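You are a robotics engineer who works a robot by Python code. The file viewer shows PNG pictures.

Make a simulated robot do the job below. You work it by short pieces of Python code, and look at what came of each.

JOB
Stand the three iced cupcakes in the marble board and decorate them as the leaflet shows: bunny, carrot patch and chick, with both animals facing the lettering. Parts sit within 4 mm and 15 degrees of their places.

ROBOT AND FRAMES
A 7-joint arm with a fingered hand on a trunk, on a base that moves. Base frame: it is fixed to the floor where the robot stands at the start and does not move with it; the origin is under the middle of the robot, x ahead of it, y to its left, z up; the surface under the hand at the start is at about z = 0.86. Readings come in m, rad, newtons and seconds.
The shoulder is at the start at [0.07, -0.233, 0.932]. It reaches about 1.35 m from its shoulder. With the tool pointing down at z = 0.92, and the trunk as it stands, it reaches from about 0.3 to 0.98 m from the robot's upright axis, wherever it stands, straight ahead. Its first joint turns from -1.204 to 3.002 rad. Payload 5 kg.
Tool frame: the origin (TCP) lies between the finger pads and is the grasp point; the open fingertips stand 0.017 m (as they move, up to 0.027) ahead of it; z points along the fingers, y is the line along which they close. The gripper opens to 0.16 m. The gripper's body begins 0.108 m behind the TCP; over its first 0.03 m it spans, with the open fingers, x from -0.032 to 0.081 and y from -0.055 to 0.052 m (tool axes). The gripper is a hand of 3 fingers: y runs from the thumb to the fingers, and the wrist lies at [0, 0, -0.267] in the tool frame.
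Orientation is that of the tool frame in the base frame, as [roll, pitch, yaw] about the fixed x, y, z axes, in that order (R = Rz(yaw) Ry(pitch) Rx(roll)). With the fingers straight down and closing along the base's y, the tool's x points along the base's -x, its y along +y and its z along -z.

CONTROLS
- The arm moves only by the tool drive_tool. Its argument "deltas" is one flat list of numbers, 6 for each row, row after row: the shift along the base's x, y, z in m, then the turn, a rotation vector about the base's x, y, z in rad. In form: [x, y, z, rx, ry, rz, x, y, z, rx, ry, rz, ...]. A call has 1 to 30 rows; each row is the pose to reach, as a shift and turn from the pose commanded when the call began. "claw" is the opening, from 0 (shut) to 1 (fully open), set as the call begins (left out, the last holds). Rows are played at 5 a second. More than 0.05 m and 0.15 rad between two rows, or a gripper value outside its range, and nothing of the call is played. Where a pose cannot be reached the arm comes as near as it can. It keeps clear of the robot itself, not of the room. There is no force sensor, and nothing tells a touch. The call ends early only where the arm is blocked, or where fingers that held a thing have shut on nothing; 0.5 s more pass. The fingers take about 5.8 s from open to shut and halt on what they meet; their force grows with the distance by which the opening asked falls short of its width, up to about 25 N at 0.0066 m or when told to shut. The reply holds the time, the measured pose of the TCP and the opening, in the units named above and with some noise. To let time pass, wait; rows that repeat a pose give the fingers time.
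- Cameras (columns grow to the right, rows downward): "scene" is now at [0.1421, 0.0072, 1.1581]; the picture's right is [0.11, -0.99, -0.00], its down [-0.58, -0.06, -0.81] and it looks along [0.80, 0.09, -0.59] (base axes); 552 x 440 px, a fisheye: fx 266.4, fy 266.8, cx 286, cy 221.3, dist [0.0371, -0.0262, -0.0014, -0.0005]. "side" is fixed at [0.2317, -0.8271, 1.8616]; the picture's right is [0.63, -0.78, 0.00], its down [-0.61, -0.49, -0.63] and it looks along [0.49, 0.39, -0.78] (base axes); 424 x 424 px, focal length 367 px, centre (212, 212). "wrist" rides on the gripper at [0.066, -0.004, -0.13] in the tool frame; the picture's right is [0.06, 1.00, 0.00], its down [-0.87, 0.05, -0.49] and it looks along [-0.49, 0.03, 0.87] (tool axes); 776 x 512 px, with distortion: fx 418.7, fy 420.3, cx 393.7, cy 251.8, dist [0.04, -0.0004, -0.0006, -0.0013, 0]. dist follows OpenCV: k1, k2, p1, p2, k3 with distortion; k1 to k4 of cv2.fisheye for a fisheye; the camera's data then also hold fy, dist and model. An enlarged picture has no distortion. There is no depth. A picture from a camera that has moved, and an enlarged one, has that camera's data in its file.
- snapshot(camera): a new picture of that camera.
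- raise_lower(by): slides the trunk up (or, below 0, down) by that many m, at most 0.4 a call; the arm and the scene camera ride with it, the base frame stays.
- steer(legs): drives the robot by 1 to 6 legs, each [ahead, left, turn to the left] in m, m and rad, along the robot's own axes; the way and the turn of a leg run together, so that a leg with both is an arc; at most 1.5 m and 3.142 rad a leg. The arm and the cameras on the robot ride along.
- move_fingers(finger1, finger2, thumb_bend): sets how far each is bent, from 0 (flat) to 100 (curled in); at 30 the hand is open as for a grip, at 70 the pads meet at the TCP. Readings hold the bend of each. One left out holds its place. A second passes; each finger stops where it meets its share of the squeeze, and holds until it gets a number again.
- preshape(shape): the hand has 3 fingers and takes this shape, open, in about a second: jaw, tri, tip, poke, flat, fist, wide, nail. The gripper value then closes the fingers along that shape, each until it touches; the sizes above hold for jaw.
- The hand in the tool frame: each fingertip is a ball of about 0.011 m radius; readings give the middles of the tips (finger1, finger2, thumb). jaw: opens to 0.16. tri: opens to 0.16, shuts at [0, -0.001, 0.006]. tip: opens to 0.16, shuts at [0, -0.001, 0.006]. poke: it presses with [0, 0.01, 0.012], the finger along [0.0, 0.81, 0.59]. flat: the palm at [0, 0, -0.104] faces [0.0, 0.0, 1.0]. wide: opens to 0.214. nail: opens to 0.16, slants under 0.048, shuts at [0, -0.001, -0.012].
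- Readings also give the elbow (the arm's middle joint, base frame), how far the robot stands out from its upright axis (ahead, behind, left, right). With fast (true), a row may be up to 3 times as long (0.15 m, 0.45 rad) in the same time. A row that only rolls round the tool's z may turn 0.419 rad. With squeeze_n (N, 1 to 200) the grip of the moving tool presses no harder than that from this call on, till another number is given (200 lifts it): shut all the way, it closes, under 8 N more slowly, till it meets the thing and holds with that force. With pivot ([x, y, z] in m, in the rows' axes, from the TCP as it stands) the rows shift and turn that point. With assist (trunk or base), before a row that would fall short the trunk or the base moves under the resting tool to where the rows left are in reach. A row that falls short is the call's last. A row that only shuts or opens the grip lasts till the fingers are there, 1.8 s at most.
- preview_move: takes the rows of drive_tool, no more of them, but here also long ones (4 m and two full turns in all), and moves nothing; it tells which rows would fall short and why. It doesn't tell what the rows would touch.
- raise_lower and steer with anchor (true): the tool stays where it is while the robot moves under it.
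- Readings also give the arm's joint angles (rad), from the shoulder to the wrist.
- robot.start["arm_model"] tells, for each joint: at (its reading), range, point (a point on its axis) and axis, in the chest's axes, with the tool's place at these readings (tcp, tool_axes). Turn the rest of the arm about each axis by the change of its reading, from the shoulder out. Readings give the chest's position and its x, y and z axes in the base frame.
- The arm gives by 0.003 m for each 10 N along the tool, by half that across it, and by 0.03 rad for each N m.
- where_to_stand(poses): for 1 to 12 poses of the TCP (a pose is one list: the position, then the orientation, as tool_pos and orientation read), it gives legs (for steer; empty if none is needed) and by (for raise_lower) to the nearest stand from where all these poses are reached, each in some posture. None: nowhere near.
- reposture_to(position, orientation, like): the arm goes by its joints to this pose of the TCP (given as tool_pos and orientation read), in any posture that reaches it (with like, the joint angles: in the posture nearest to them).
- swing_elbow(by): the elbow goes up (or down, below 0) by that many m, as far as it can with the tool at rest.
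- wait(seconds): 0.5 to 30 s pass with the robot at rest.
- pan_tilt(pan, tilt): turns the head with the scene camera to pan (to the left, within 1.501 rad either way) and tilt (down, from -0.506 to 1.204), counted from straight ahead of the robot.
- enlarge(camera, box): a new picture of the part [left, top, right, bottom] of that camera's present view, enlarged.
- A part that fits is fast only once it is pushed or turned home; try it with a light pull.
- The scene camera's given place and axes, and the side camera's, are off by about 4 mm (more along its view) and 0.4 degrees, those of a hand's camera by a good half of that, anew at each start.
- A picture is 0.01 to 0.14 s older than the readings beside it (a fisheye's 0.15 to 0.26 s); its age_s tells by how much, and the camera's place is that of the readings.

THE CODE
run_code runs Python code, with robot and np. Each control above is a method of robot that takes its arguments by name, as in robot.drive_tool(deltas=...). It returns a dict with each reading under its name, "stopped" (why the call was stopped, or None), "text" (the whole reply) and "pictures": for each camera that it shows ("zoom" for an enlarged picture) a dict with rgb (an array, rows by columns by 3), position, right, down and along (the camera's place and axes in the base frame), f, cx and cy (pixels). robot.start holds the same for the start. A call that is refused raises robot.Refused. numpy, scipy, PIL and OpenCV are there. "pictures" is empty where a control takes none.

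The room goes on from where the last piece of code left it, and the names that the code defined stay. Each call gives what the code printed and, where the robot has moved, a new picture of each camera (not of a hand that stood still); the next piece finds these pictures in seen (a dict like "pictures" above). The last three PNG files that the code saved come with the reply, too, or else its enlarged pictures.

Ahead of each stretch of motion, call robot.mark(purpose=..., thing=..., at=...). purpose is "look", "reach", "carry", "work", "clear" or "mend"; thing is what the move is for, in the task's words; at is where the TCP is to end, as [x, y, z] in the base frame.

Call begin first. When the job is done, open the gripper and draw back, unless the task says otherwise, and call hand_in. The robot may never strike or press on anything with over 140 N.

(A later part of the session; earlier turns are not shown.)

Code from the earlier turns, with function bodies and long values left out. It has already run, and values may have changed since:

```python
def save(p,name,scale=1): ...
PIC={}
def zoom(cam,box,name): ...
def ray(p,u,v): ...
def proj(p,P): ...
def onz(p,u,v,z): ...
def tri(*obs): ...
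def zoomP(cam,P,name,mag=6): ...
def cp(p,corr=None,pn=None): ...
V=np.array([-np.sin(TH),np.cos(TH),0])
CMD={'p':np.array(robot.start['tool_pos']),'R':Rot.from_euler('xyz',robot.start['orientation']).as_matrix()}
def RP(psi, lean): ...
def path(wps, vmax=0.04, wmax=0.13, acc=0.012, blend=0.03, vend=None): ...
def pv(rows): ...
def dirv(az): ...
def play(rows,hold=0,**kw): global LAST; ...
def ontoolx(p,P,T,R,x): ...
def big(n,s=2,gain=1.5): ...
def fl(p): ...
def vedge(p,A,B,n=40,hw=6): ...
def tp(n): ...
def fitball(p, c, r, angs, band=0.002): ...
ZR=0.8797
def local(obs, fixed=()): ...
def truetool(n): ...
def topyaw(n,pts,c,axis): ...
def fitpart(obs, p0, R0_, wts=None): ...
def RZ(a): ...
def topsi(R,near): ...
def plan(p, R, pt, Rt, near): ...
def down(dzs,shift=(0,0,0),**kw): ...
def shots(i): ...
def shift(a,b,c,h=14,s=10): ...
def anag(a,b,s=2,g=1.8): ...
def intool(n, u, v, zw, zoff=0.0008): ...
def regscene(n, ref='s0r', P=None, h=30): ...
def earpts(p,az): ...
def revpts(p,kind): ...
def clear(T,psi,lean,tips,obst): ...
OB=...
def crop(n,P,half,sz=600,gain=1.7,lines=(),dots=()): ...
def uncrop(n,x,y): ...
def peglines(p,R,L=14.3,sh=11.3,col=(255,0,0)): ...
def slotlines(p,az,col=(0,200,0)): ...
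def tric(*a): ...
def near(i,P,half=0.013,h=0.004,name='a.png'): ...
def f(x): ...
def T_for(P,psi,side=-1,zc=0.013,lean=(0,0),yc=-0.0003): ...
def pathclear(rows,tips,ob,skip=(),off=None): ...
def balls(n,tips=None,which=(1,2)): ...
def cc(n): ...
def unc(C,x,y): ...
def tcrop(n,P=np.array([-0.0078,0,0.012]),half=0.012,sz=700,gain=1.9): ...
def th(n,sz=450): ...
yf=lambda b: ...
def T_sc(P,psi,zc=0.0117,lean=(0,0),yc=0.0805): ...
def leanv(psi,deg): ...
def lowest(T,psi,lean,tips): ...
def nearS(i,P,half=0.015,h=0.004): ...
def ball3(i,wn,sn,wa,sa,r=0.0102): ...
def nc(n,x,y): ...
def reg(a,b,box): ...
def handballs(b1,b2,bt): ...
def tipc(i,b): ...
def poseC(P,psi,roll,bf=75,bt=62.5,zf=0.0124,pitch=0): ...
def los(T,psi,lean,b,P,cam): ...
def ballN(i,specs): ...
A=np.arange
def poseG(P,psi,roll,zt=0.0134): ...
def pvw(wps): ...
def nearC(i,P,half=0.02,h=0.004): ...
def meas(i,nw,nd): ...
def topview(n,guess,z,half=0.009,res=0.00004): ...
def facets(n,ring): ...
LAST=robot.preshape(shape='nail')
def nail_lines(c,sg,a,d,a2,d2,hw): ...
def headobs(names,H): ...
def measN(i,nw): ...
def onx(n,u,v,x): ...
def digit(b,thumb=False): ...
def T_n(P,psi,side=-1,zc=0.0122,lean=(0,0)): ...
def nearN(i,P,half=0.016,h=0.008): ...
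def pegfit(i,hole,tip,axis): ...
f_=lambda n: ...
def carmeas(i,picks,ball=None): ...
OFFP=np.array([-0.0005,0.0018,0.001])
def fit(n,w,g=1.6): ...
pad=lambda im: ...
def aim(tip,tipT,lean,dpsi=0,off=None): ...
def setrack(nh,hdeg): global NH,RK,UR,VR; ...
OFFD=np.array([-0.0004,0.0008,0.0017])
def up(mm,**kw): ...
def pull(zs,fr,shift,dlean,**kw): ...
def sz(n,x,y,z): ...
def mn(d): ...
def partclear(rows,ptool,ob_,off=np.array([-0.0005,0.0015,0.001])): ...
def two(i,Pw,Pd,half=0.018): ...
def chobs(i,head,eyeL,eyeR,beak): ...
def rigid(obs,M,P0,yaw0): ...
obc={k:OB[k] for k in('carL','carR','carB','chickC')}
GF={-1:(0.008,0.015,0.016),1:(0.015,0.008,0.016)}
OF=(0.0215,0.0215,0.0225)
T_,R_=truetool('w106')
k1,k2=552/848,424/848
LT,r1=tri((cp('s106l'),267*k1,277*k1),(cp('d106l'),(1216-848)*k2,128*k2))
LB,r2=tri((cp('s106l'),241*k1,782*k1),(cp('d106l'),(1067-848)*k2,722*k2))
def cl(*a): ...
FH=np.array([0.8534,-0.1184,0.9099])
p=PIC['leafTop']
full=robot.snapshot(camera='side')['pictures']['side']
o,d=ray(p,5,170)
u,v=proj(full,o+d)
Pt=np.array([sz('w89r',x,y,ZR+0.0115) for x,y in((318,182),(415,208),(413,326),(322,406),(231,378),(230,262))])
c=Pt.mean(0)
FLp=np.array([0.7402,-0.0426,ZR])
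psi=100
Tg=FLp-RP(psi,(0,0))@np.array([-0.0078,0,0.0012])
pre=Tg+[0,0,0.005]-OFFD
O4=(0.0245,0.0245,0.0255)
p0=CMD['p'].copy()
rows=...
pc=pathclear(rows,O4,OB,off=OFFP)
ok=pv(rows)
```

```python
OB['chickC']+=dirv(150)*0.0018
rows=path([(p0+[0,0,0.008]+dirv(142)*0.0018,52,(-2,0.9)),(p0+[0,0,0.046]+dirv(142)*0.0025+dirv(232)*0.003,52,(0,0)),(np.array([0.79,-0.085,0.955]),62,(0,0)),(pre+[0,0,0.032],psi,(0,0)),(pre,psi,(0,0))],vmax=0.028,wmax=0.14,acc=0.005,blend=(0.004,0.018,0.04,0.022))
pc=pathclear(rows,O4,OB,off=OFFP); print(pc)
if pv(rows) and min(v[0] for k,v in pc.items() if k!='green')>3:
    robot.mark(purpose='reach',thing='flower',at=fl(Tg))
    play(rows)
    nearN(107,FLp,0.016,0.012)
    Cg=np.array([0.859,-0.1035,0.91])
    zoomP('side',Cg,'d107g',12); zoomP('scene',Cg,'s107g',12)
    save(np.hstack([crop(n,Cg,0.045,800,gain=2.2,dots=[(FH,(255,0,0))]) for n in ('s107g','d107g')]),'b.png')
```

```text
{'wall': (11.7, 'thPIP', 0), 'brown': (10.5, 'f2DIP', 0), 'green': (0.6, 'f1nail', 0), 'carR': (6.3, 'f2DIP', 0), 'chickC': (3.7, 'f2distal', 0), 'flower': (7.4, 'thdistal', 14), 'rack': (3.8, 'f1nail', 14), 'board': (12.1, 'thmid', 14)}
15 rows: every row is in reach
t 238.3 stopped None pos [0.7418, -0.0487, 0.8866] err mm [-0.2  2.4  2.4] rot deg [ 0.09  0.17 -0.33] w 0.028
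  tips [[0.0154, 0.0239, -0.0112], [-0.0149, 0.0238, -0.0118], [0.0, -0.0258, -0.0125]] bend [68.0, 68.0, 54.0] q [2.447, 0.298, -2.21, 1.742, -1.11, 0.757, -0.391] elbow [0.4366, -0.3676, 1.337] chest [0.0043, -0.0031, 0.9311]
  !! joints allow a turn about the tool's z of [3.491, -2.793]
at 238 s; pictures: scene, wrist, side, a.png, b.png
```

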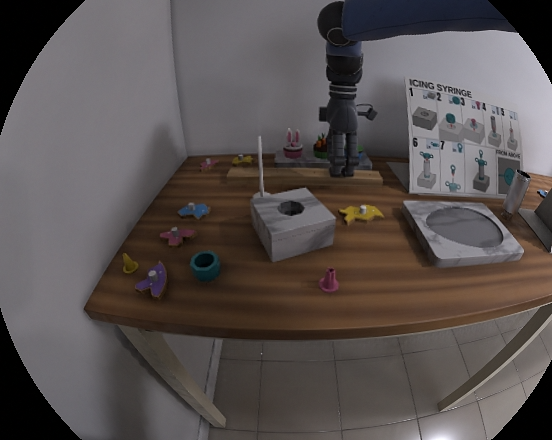

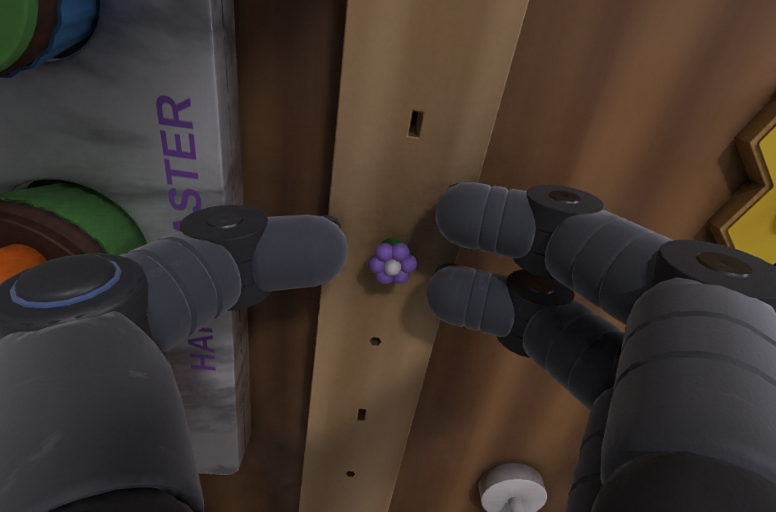

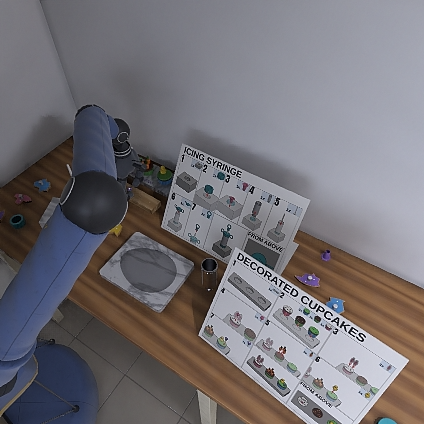

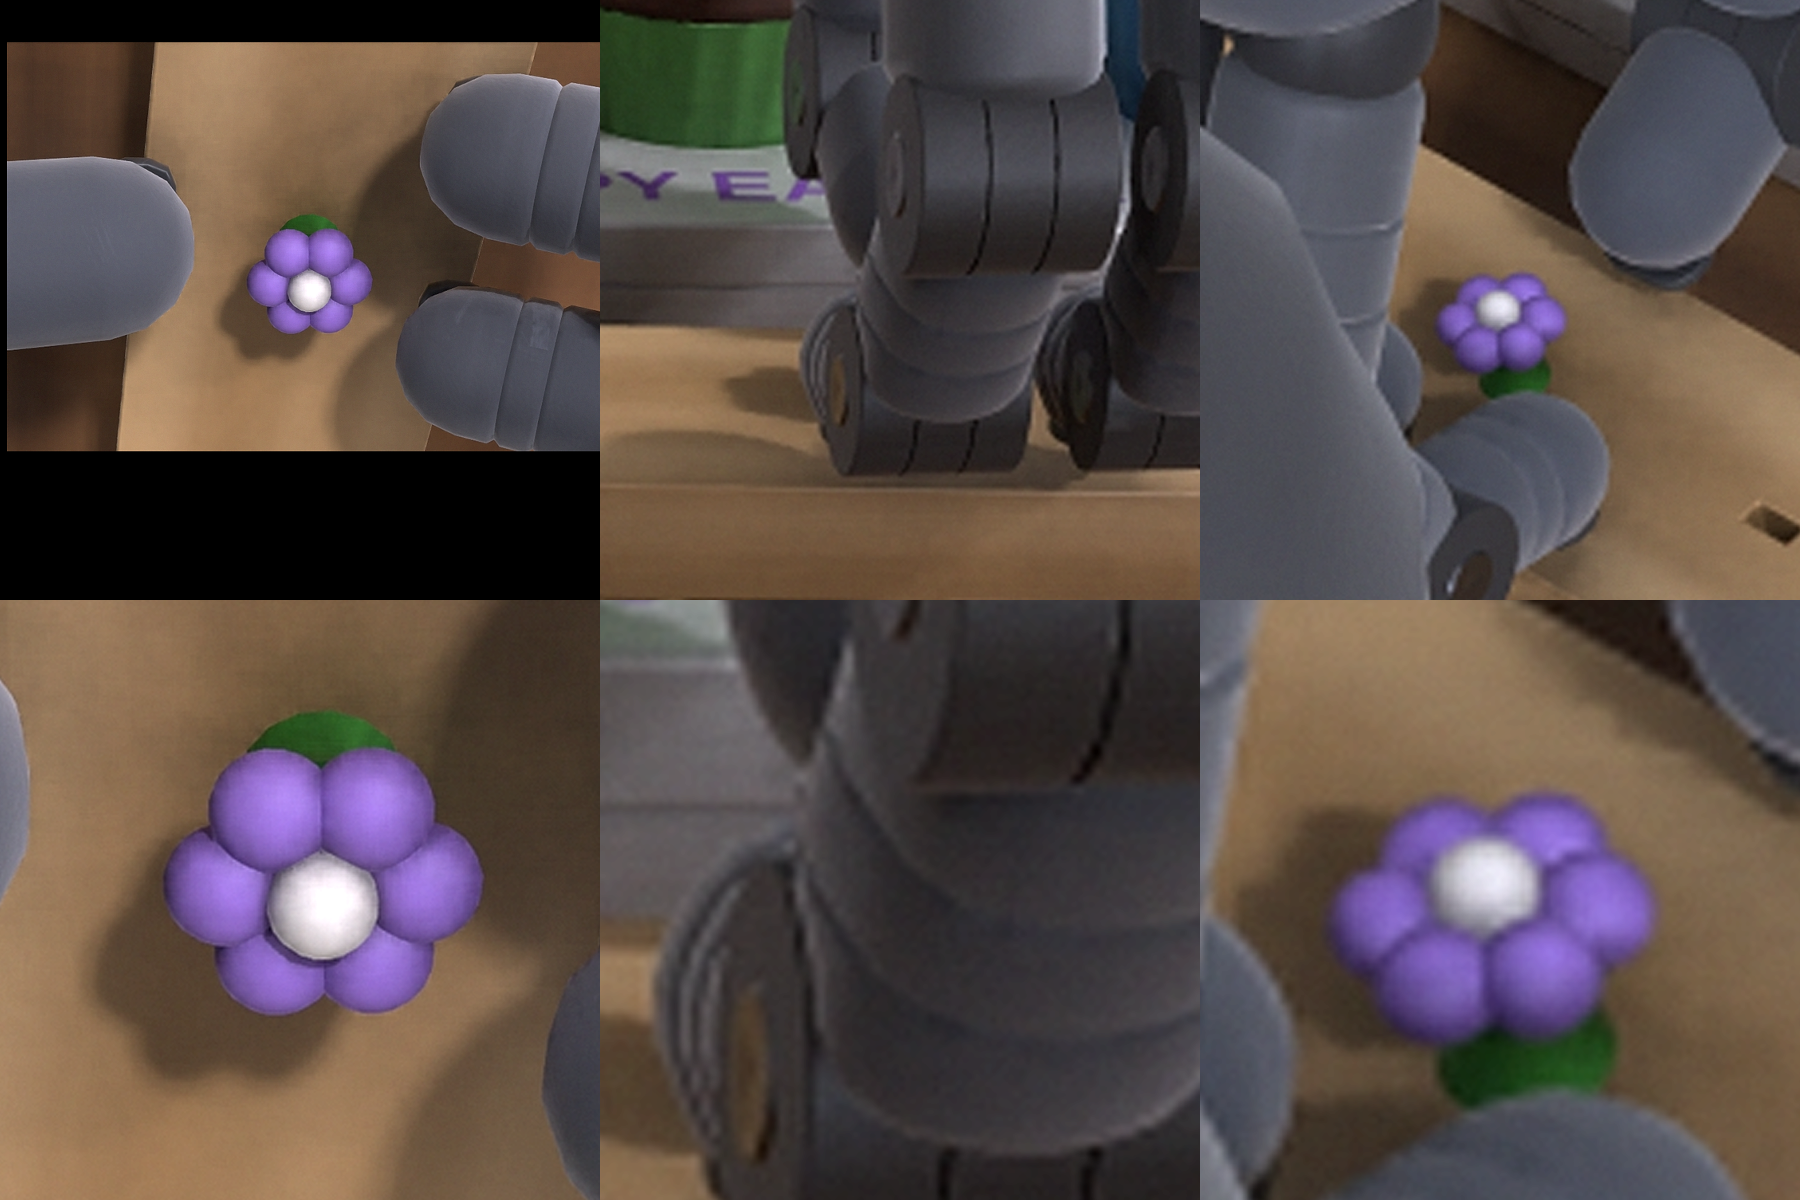

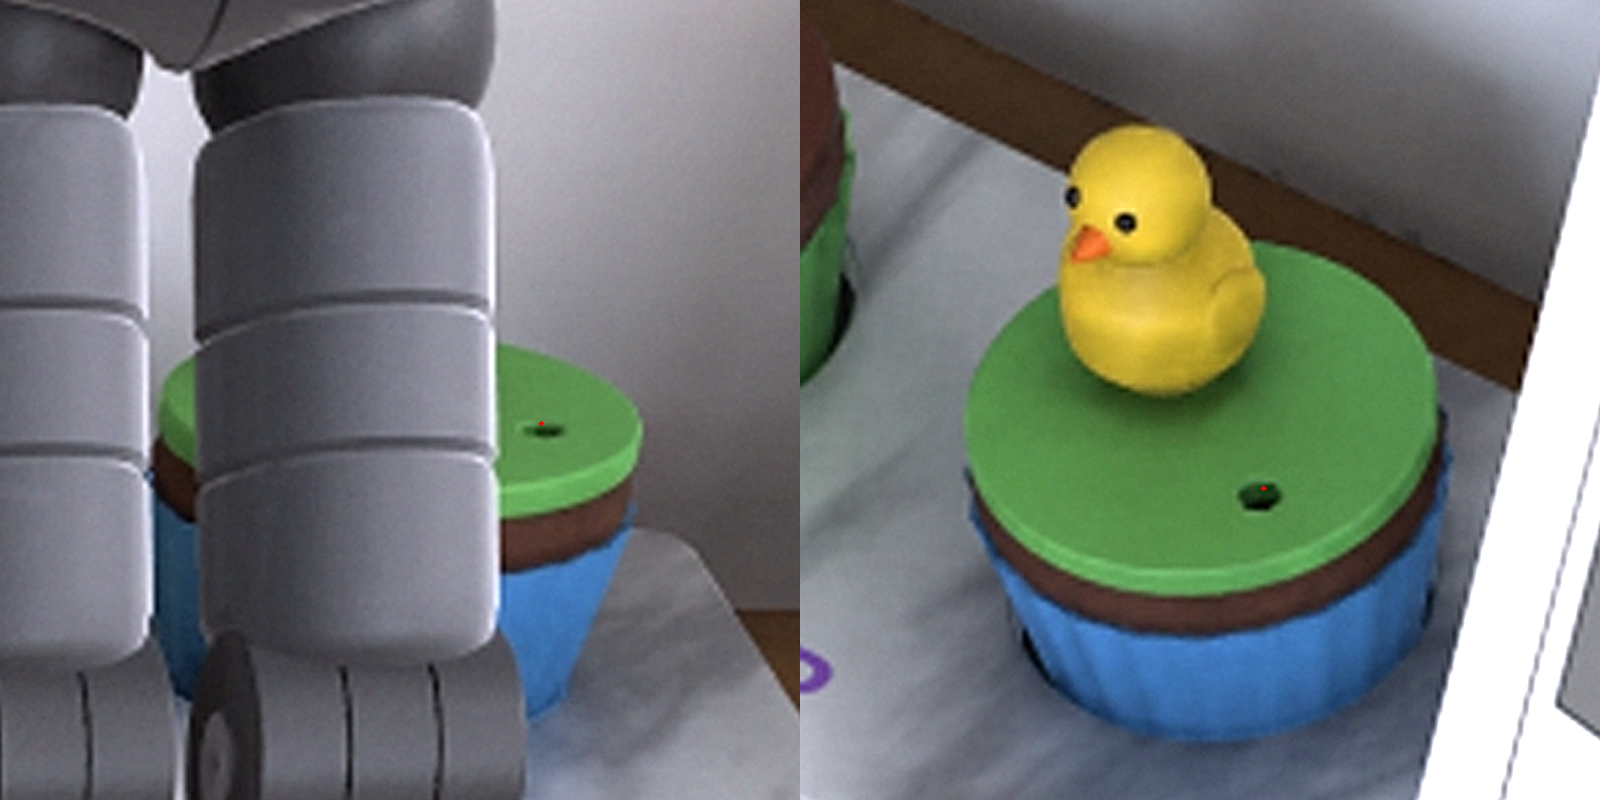

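```python
FH=sz('d107g',1259,494,0.9099); hd_=sz('d107g',1139,195,0.9099+0.0257); print('flower hole',FH,'chick head',hd_)
SL2=np.r_[(hd_+dirv(6)*0.001)[:2],0.9099]; OB['chickC']=np.vstack([revpts(SL2,'chick'),SL2+dirv(186)*np.linspace(0.008,0.0135,6)[:,None]+[0,0,0.0252]])
obs=[('c',)+uncrop('w107',323,905),('c',)+uncrop('d107',1485,888),('p',)+uncrop('w107',323.6,883.5),('p',)+uncrop('d107',1492,918)]
obs+=ballN(2,[('w107',A(-70,70,4)),('d107',A(80,220,4))])
X=local(obs); T_,R_=truetool('w107'); print('off',T_-CMD['p'])
for k,v in X.items(): print(k,v,R_.T@(v-T_))
print('petal ring by height',intool('w107',*uncrop('w107',323.6,883.5)[1:],ZR+0.0118,0.0016))
for i_,an in((1,A(110,250,4)),(2,A(-70,70,4))): print(fitball(tp('w107'),LAST['fingertips'][i_],0.0115 if i_==2 else 0.0101,an))
```

```text
flower hole [ 0.8524 -0.1187  0.9099] chick head [ 0.8612 -0.0957  0.9356]
  w107 11.22 0.86  d107 11.79 0.91
res mm [0.02 0.08 0.01 0.04 0.02 0.07]
off [-0.0002  0.0013  0.0013]
c [ 0.7391 -0.0432  0.8939] [-0.0069  0.0015 -0.0084]
f2 [ 0.7662 -0.0468  0.8992] [ 0.0012 -0.0245 -0.0137]
p [ 0.7391 -0.0432  0.8916] [-0.007   0.0016 -0.0061]
petal ring by height [-0.0072  0.0016 -0.0057]
(array([-0.0146,  0.0239, -0.0116]), np.float64(0.010064734630212029), np.float64(0.8571428571428571))
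(array([ 0.0003, -0.0248, -0.0122]), np.float64(0.011216323795080443), np.float64(0.8571428571428571))
at 238 s; pictures: none, as the robot has not moved
```

```python
sh=CMD['R']@np.array([0.0003,0.0013,0])
play(path([(CMD['p']+sh-[0,0,0.0048],100,(0,0))],vmax=0.004,acc=0.002))
zoom('wrist',[300,170,490,330],'w108')
save(np.hstack([tcrop('w%d'%i,np.array([-0.0075,0.0002,-0.0109]),0.018,600) for i in (107,108)]),'a.png')
```

```text
t 239.4 stopped None pos [0.7394, -0.0497, 0.8831] err mm [-1.3  1.9  3.7] rot deg [ 0.11  0.05 -0.33] w 0.028
  tips [[0.0154, 0.0239, -0.0112], [-0.0149, 0.0238, -0.0118], [0.0, -0.0258, -0.0125]] bend [68.0, 68.0, 54.0] q [2.442, 0.302, -2.206, 1.752, -1.107, 0.747, -0.382] elbow [0.4404, -0.3744, 1.3316] chest [0.0043, -0.0031, 0.9311]
  !! joints allow a turn about the tool's z of [3.491, -2.793]
at 239 s; pictures: scene, wrist, side, a.png
```

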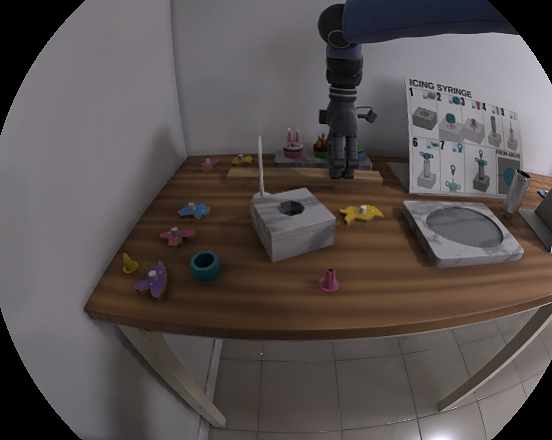

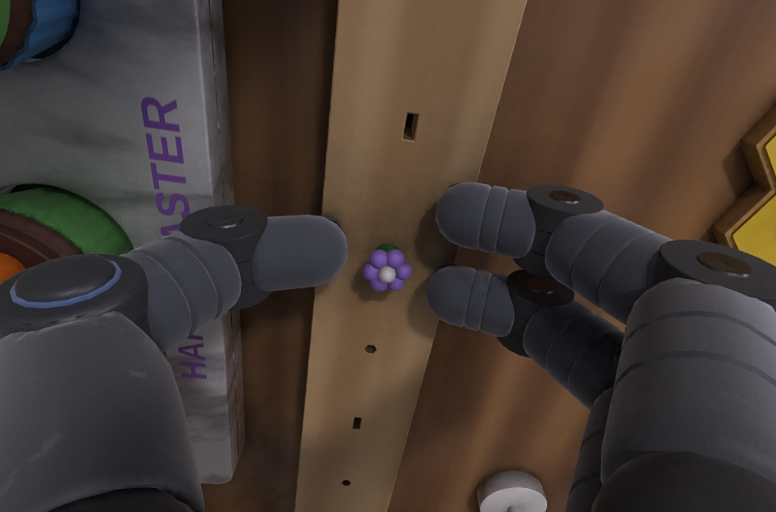

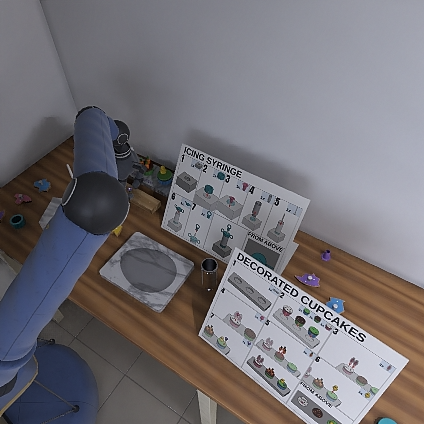

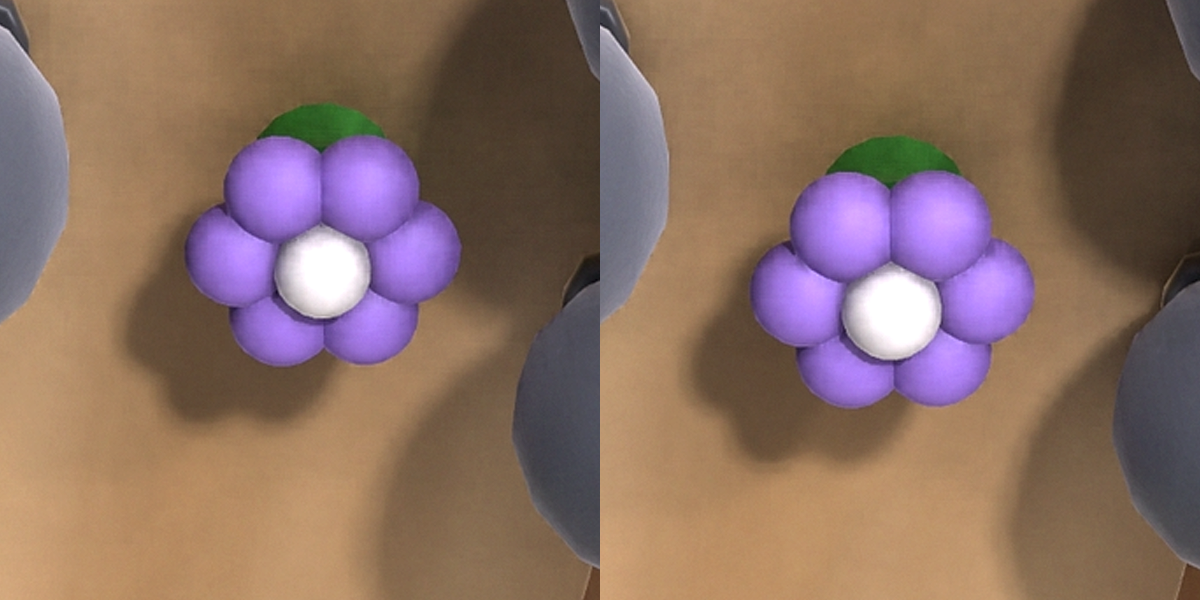

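```python
zoom('wrist',[360,95,460,161],'w108a'); zoom('wrist',[320,316,420,382],'w108b'); zoomP('side',FLp+[0,0,0.02],'d108',14)
save(np.hstack([PIC['w108a']['rgb'],PIC['w108b']['rgb']]),'a.png')
obs=[('p',)+uncrop('w108',892,293),('p',)+uncrop('d107',1492,918)]+ballN(2,[('w108',A(-70,70,4)),('d108',A(80,220,4))])
X=local(obs); T_,R_=truetool('w108'); print('off',T_-CMD['p'])
for k,v in X.items(): print(k,v,R_.T@(v-T_))
```

```text
w108 11.31 0.91  d108 11.64 0.89
res mm [0.   0.02 0.01 0.03]
off [-0.0009  0.002   0.0004]
f2 [ 0.7643 -0.0468  0.894 ] [ 0.0014 -0.0245 -0.0142]
p [ 0.7391 -0.0432  0.8916] [-0.0065 -0.0003 -0.0118]
at 239 s; pictures: a.png
```

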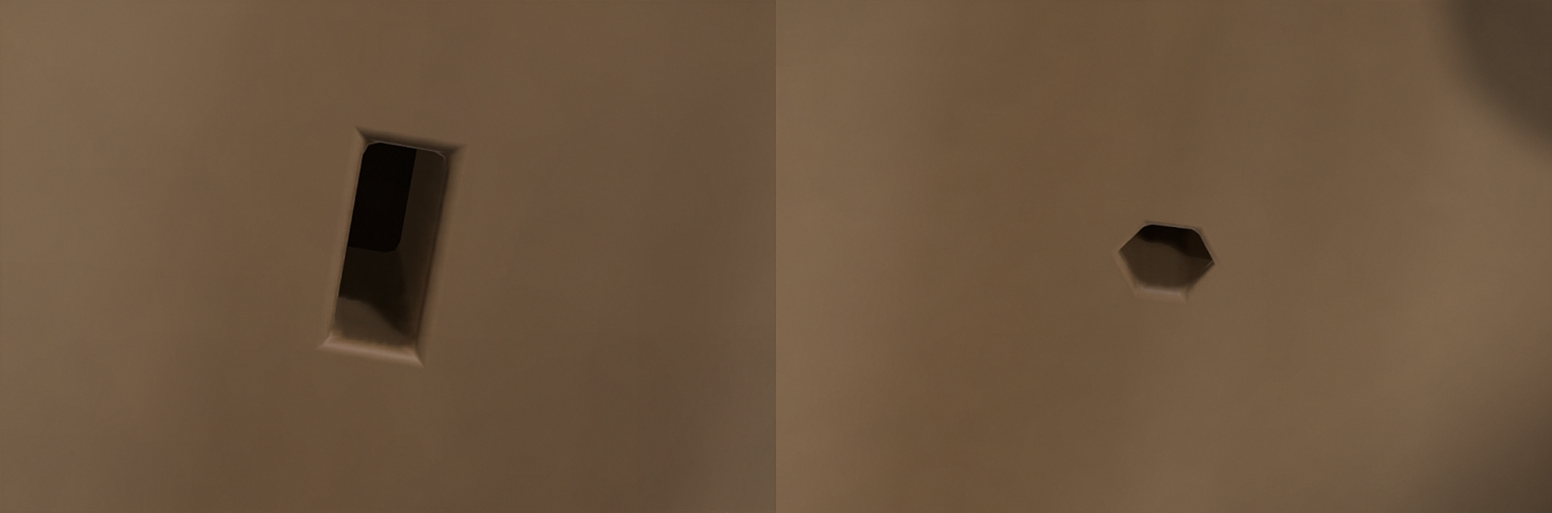

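```python
down((0,),claw=0,squeeze_n=6)
nearN(109,FLp,0.016,0.012)
PIC['W109']=PIC['w109']
save(np.hstack([tcrop(n,np.array([-0.0075,0.0002,-0.0109]),0.018,600) for n in ('w108','W109')]),'b.png')
```

```text
t 240.7 stopped None pos [0.7394, -0.0498, 0.8831] err mm [-1.3  1.8  3.7] rot deg [ 0.11  0.05 -0.33] w 0.0062
  tips [[0.0148, 0.01, -0.0119], [-0.0148, 0.0141, -0.0114], [0.0, -0.0172, -0.0132]] bend [75.0, 73.0, 58.0] q [2.442, 0.302, -2.206, 1.752, -1.107, 0.747, -0.382] elbow [0.4404, -0.3744, 1.3316] chest [0.0042, -0.0032, 0.9311]
  !! joints allow a turn about the tool's z of [3.491, -2.793]
at 241 s; pictures: scene, wrist, side, a.png, b.png
```

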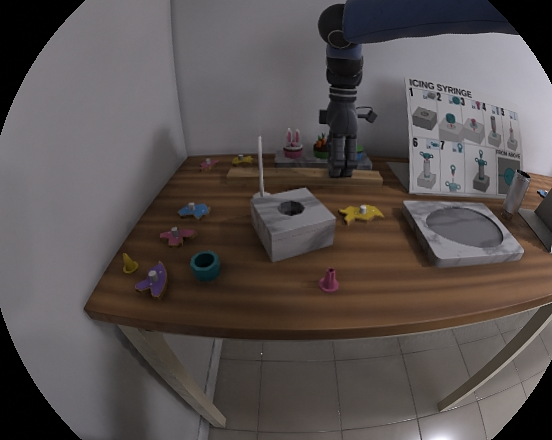

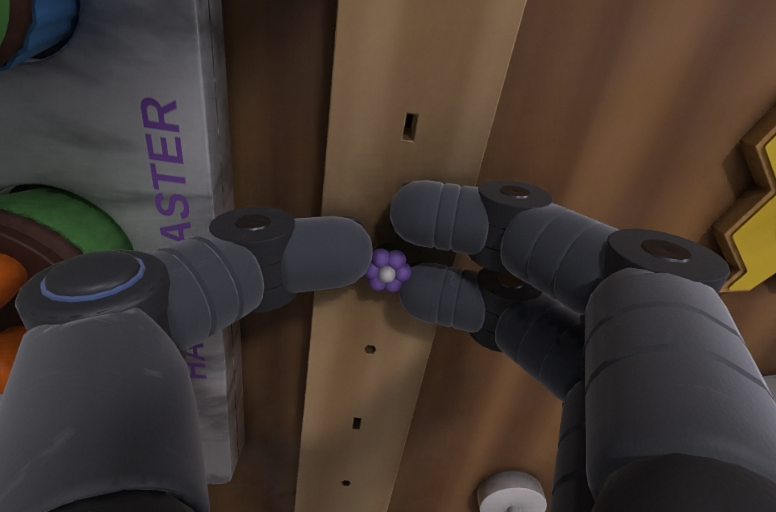

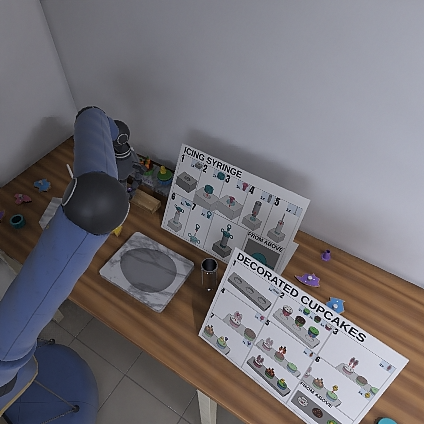

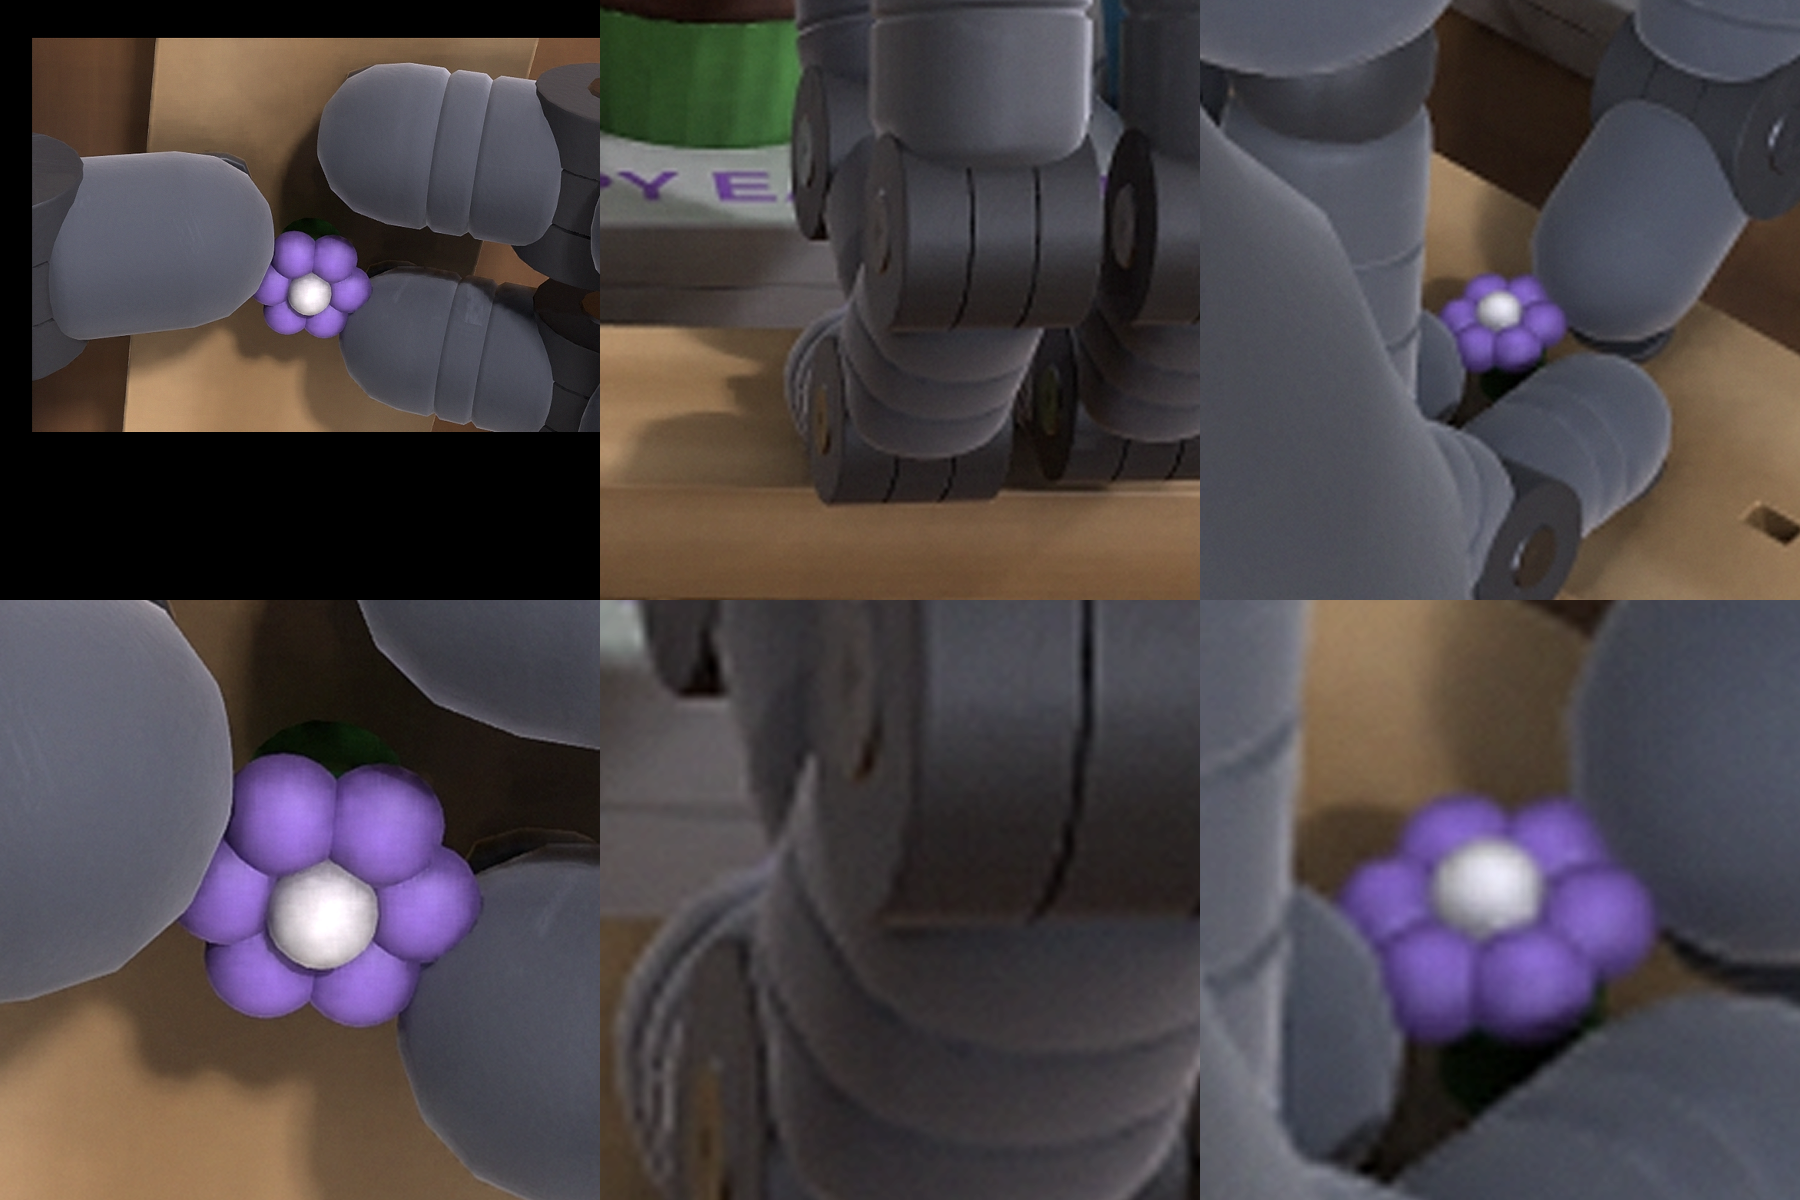

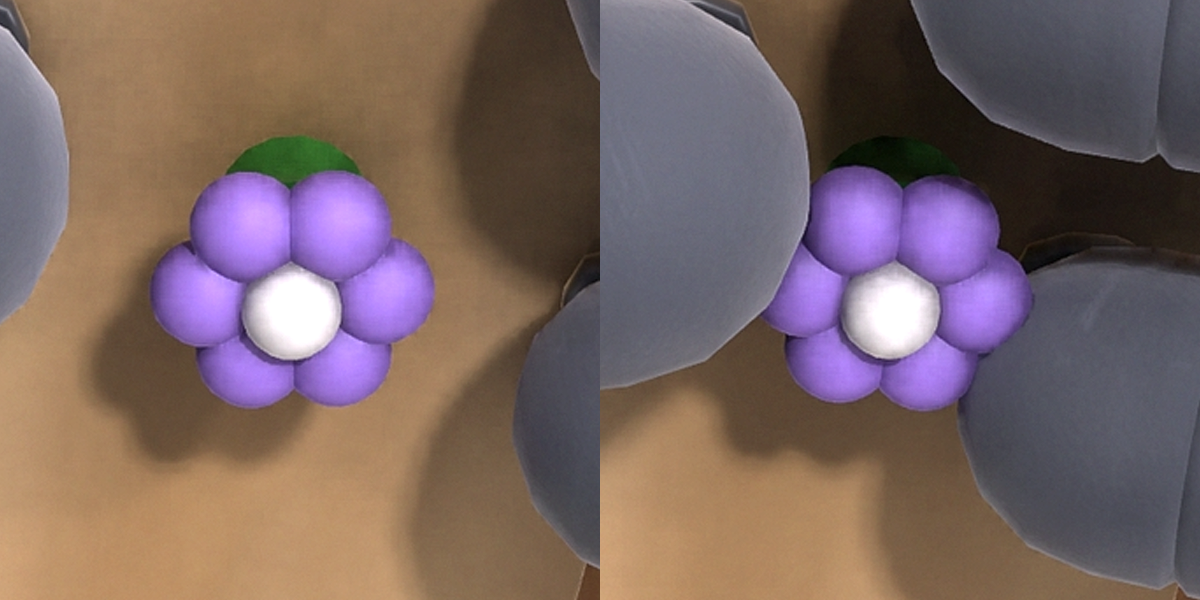

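```python
robot.mark(purpose='carry',thing='flower',at=fl(T_n(FH,110,-1,zc=0.0125)))
pull((1,3,5.5,8,10.5),(0.2,0.45,0.7,0.9,1),(0.2,0.3),(0,1.2))
nearN(110,FLp,0.022,0.016)
PIC['W110']=PIC['w110']
save(np.hstack([tcrop(n,np.array([-0.0075,0.0002,-0.0109]),0.018,600) for n in ('W109','W110')]),'b.png')
```

```text
t 242.1 stopped None pos [0.7402, -0.051, 0.8903] err mm [-0.7  0.3  0.4] rot deg [ 0.2   0.09 -0.05] w 0.005
  tips [[0.0148, 0.01, -0.0119], [-0.0148, 0.0141, -0.0114], [0.0, -0.0172, -0.0132]] bend [75.0, 73.0, 59.0] q [2.454, 0.284, -2.215, 1.735, -1.126, 0.766, -0.405] elbow [0.4324, -0.3636, 1.3401] chest [0.0043, -0.0032, 0.9311]
  !! joints allow a turn about the tool's z of [3.491, -2.793]
at 242 s; pictures: scene, wrist, side, a.png, b.png
```

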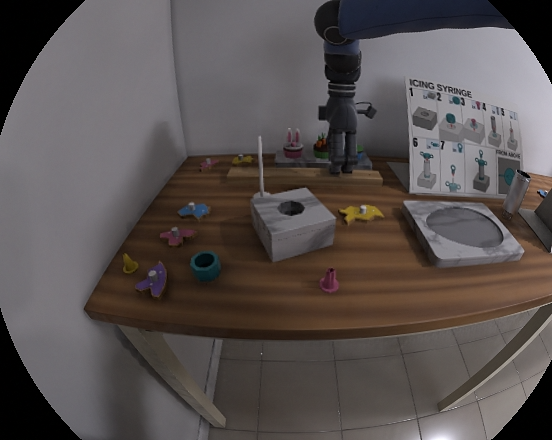

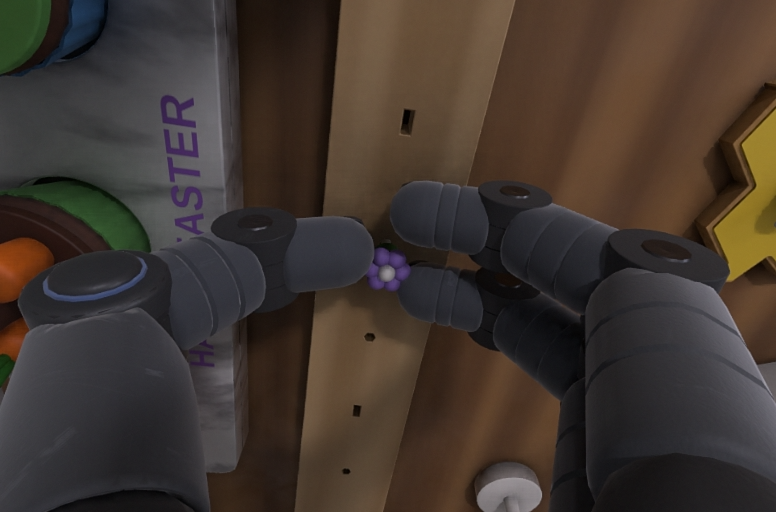

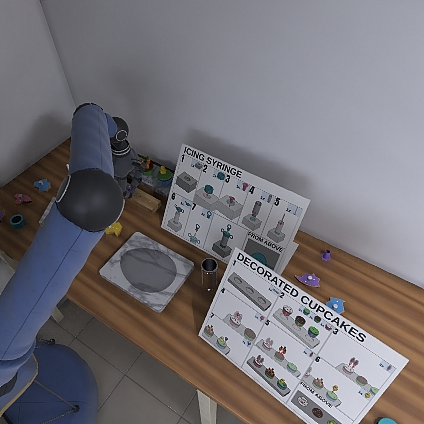

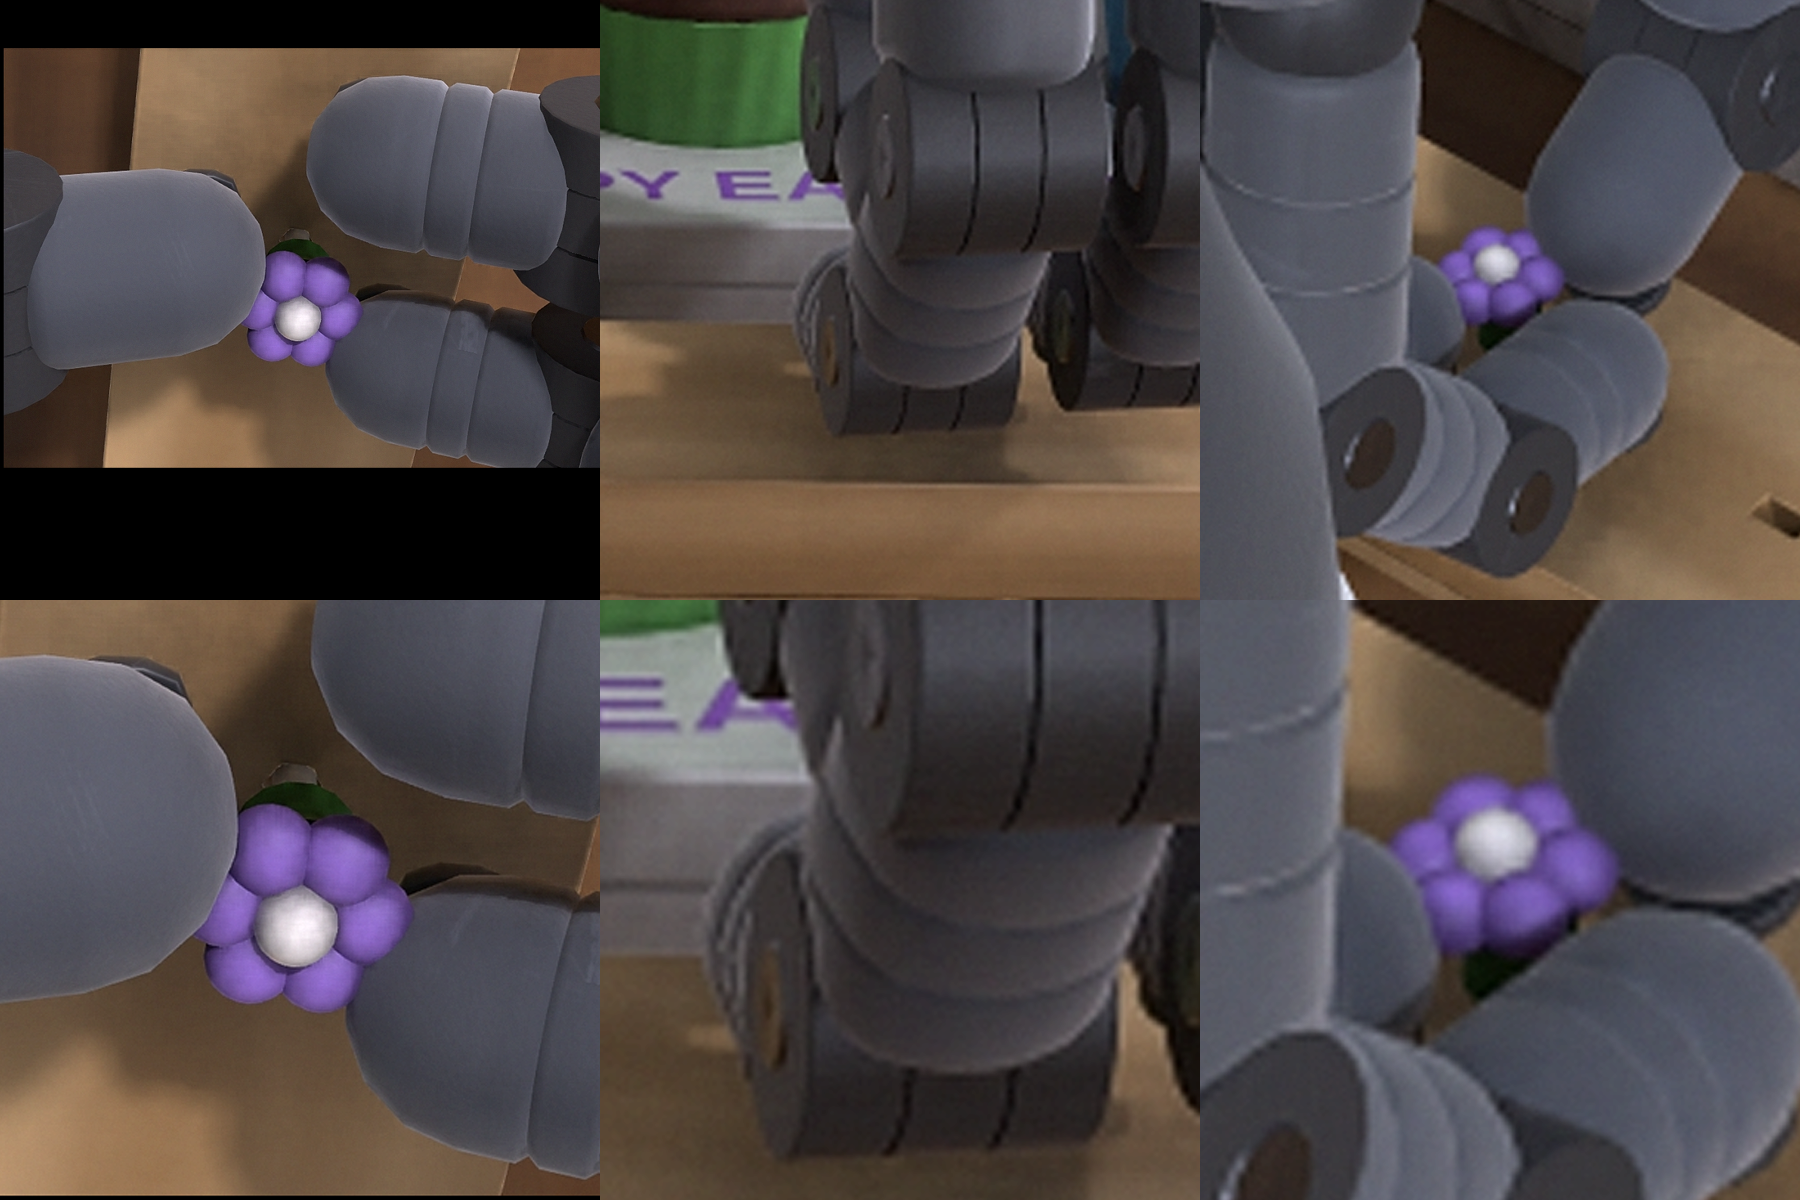

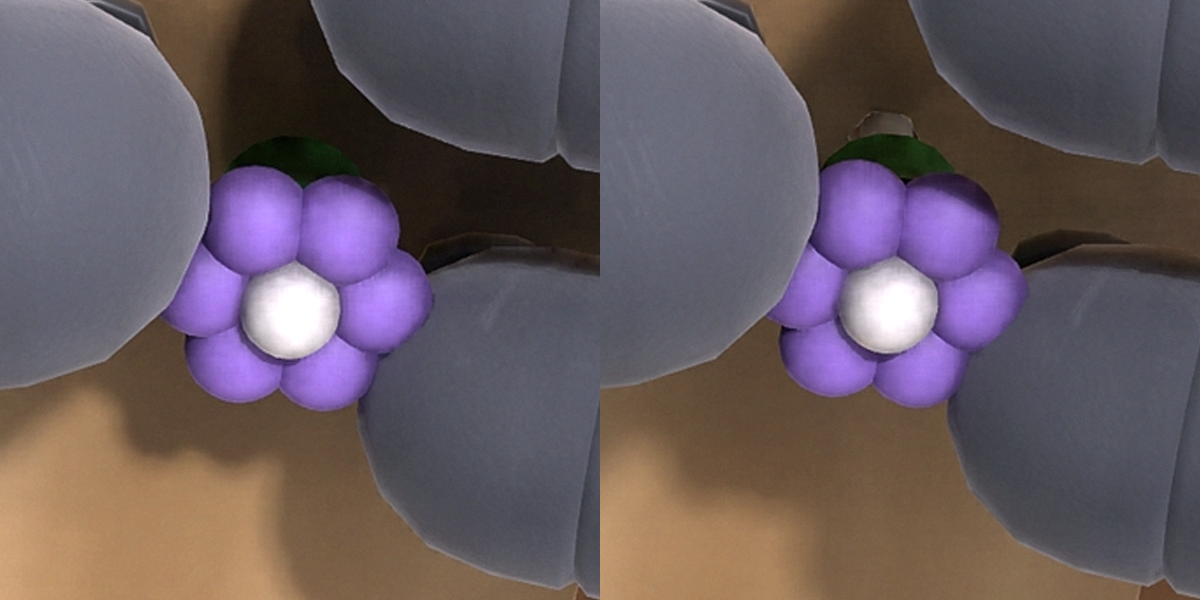

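```python
OB.pop('flower',None)
base_t=np.array([-0.0068,-0.0006,0.0008]); G5=(0.009,0.0138,0.0168)
psi=82; ln=(0,0.5); Tf=FH-RP(psi,ln)@base_t; hov=Tf+[0,0,0.0185]-OFFP
for h in (0,0.005,0.01,0.015,0.0185): print(h,cl(Tf+[0,0,h],psi,ln,G5,OB))
p0=CMD['p'].copy()
rows=path([(p0+[0,0,0.026],100,(0,2.0)),(hov+[-0.062,-0.008,0.008],86,(0,10)),(hov+[-0.016,-0.002,0.002],83,(0,7)),(hov,psi,ln)],vmax=0.022,wmax=0.10,acc=0.004,blend=(0.014,0.025,0.012))
pc=pathclear(rows,G5,OB,off=OFFP); print(pc); print(partclear(rows,base_t+[0,0,0.014],OB)); pv(rows)
print(np.round(rows,4))
```

```text
0 {'wall': (16.3, 'thPIP'), 'green': (0.4, 'f2nail'), 'chickC': (4.4, 'f2distal'), 'sheet': (16.9, 'cam')}
0.005 {'wall': (16.3, 'thPIP'), 'green': (4.0, 'f2nail'), 'chickC': (5.6, 'f2distal'), 'sheet': (14.7, 'cam')}
0.01 {'wall': (16.3, 'thPIP'), 'green': (8.9, 'f2nail'), 'chickC': (4.9, 'f2distal'), 'sheet': (12.5, 'cam')}
0.015 {'wall': (16.3, 'thPIP'), 'green': (13.9, 'f2nail'), 'chickC': (4.8, 'f2distal'), 'sheet': (10.4, 'cam')}
0.0185 {'wall': (16.3, 'thPIP'), 'green': (17.4, 'f2nail'), 'chickC': (5.6, 'f2distal'), 'sheet': (9.0, 'cam')}
{'rack': (10.0, 'f2nail', 0), 'board': (20.9, 'thmid', 0), 'chickC': (5.6, 'f2distal', 13), 'leaflet': (-1.9, 'cam', 13), 'sheet': (8.4, 'cam', 12), 'green': (17.0, 'f2nail', 10), 'wall': (16.3, 'thPIP', 13)}
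{'rack': (1.0, 0), 'green': (4.5, 13), 'chickC': (14.4, 13)}
14 rows: every row is in reach
[[  0.7409  -0.0513   0.8929 100.       0.       1.2927]
 [  0.7409  -0.0513   0.8997 100.       0.       1.5012]
 [  0.7416  -0.0525   0.91    99.8008   0.       1.9247]
 [  0.7471  -0.062    0.9184  98.2196   0.       3.0154]
 [  0.7559  -0.0773   0.9222  95.6645   0.       4.4775]
 [  0.7661  -0.0948   0.9265  92.7344   0.       6.1518]
 [  0.7762  -0.1124   0.9307  89.8043   0.       7.8261]
 [  0.7895  -0.1276   0.934   86.898    0.       9.0553]
 [  0.8092  -0.1324   0.9336  84.7218   0.       8.6866]
 [  0.8263  -0.1303   0.9314  83.5928   0.       7.5519]
 [  0.8394  -0.1286   0.9298  82.7472   0.       5.1463]
 [  0.8461  -0.1278   0.9289  82.328    0.       2.6321]
 [  0.8499  -0.1273   0.9284  82.0895   0.       1.0815]
 [  0.8514  -0.1271   0.9283  82.       0.       0.5   ]]
at 242 s; pictures: scene, wrist, side
```

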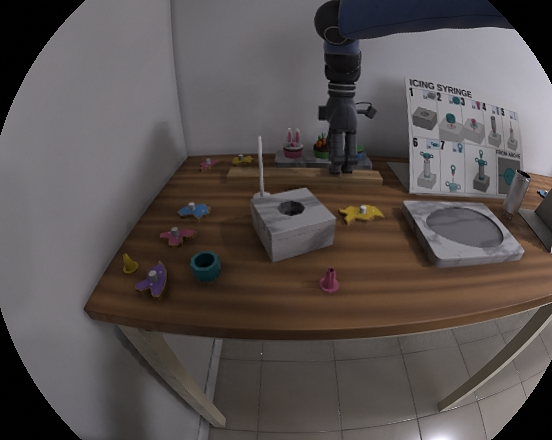

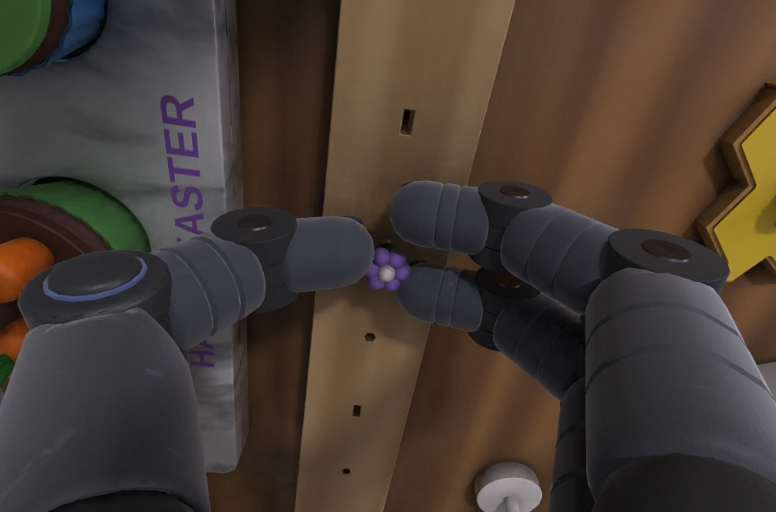

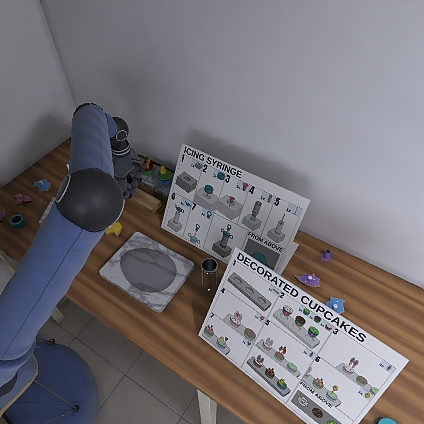

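```python
robot.mark(purpose='carry',thing='flower',at=fl(Tf))
play(rows)
nearN(111,FH,0.018,0.010)
PIC['W111']=PIC['w111']; PIC['D111']=PIC['d111']
save(np.hstack([tcrop(n,np.array([-0.0075,0.0002,-0.0109]),0.018,600) for n in ('W110','W111')]+[crop('D111',FH+[0,0,0.03],0.018)]),'b.png')
```

```text
t 245.3 stopped None pos [0.8511, -0.1249, 0.9299] err mm [-0.3  2.2  1.6] rot deg [ 0.12 -0.21 -0.03] w 0.0058
  tips [[0.0149, 0.0089, -0.0132], [-0.0148, 0.0141, -0.0114], [0.0, -0.0172, -0.0132]] bend [75.0, 73.0, 59.0] q [2.421, 0.244, -2.351, 1.426, -1.213, 0.866, -0.424] elbow [0.4531, -0.345, 1.3283] chest [0.0034, -0.0015, 0.9317]
  !! joints allow a turn about the tool's z of [3.491, -2.618]
at 245 s; pictures: scene, wrist, side, a.png, b.png
```

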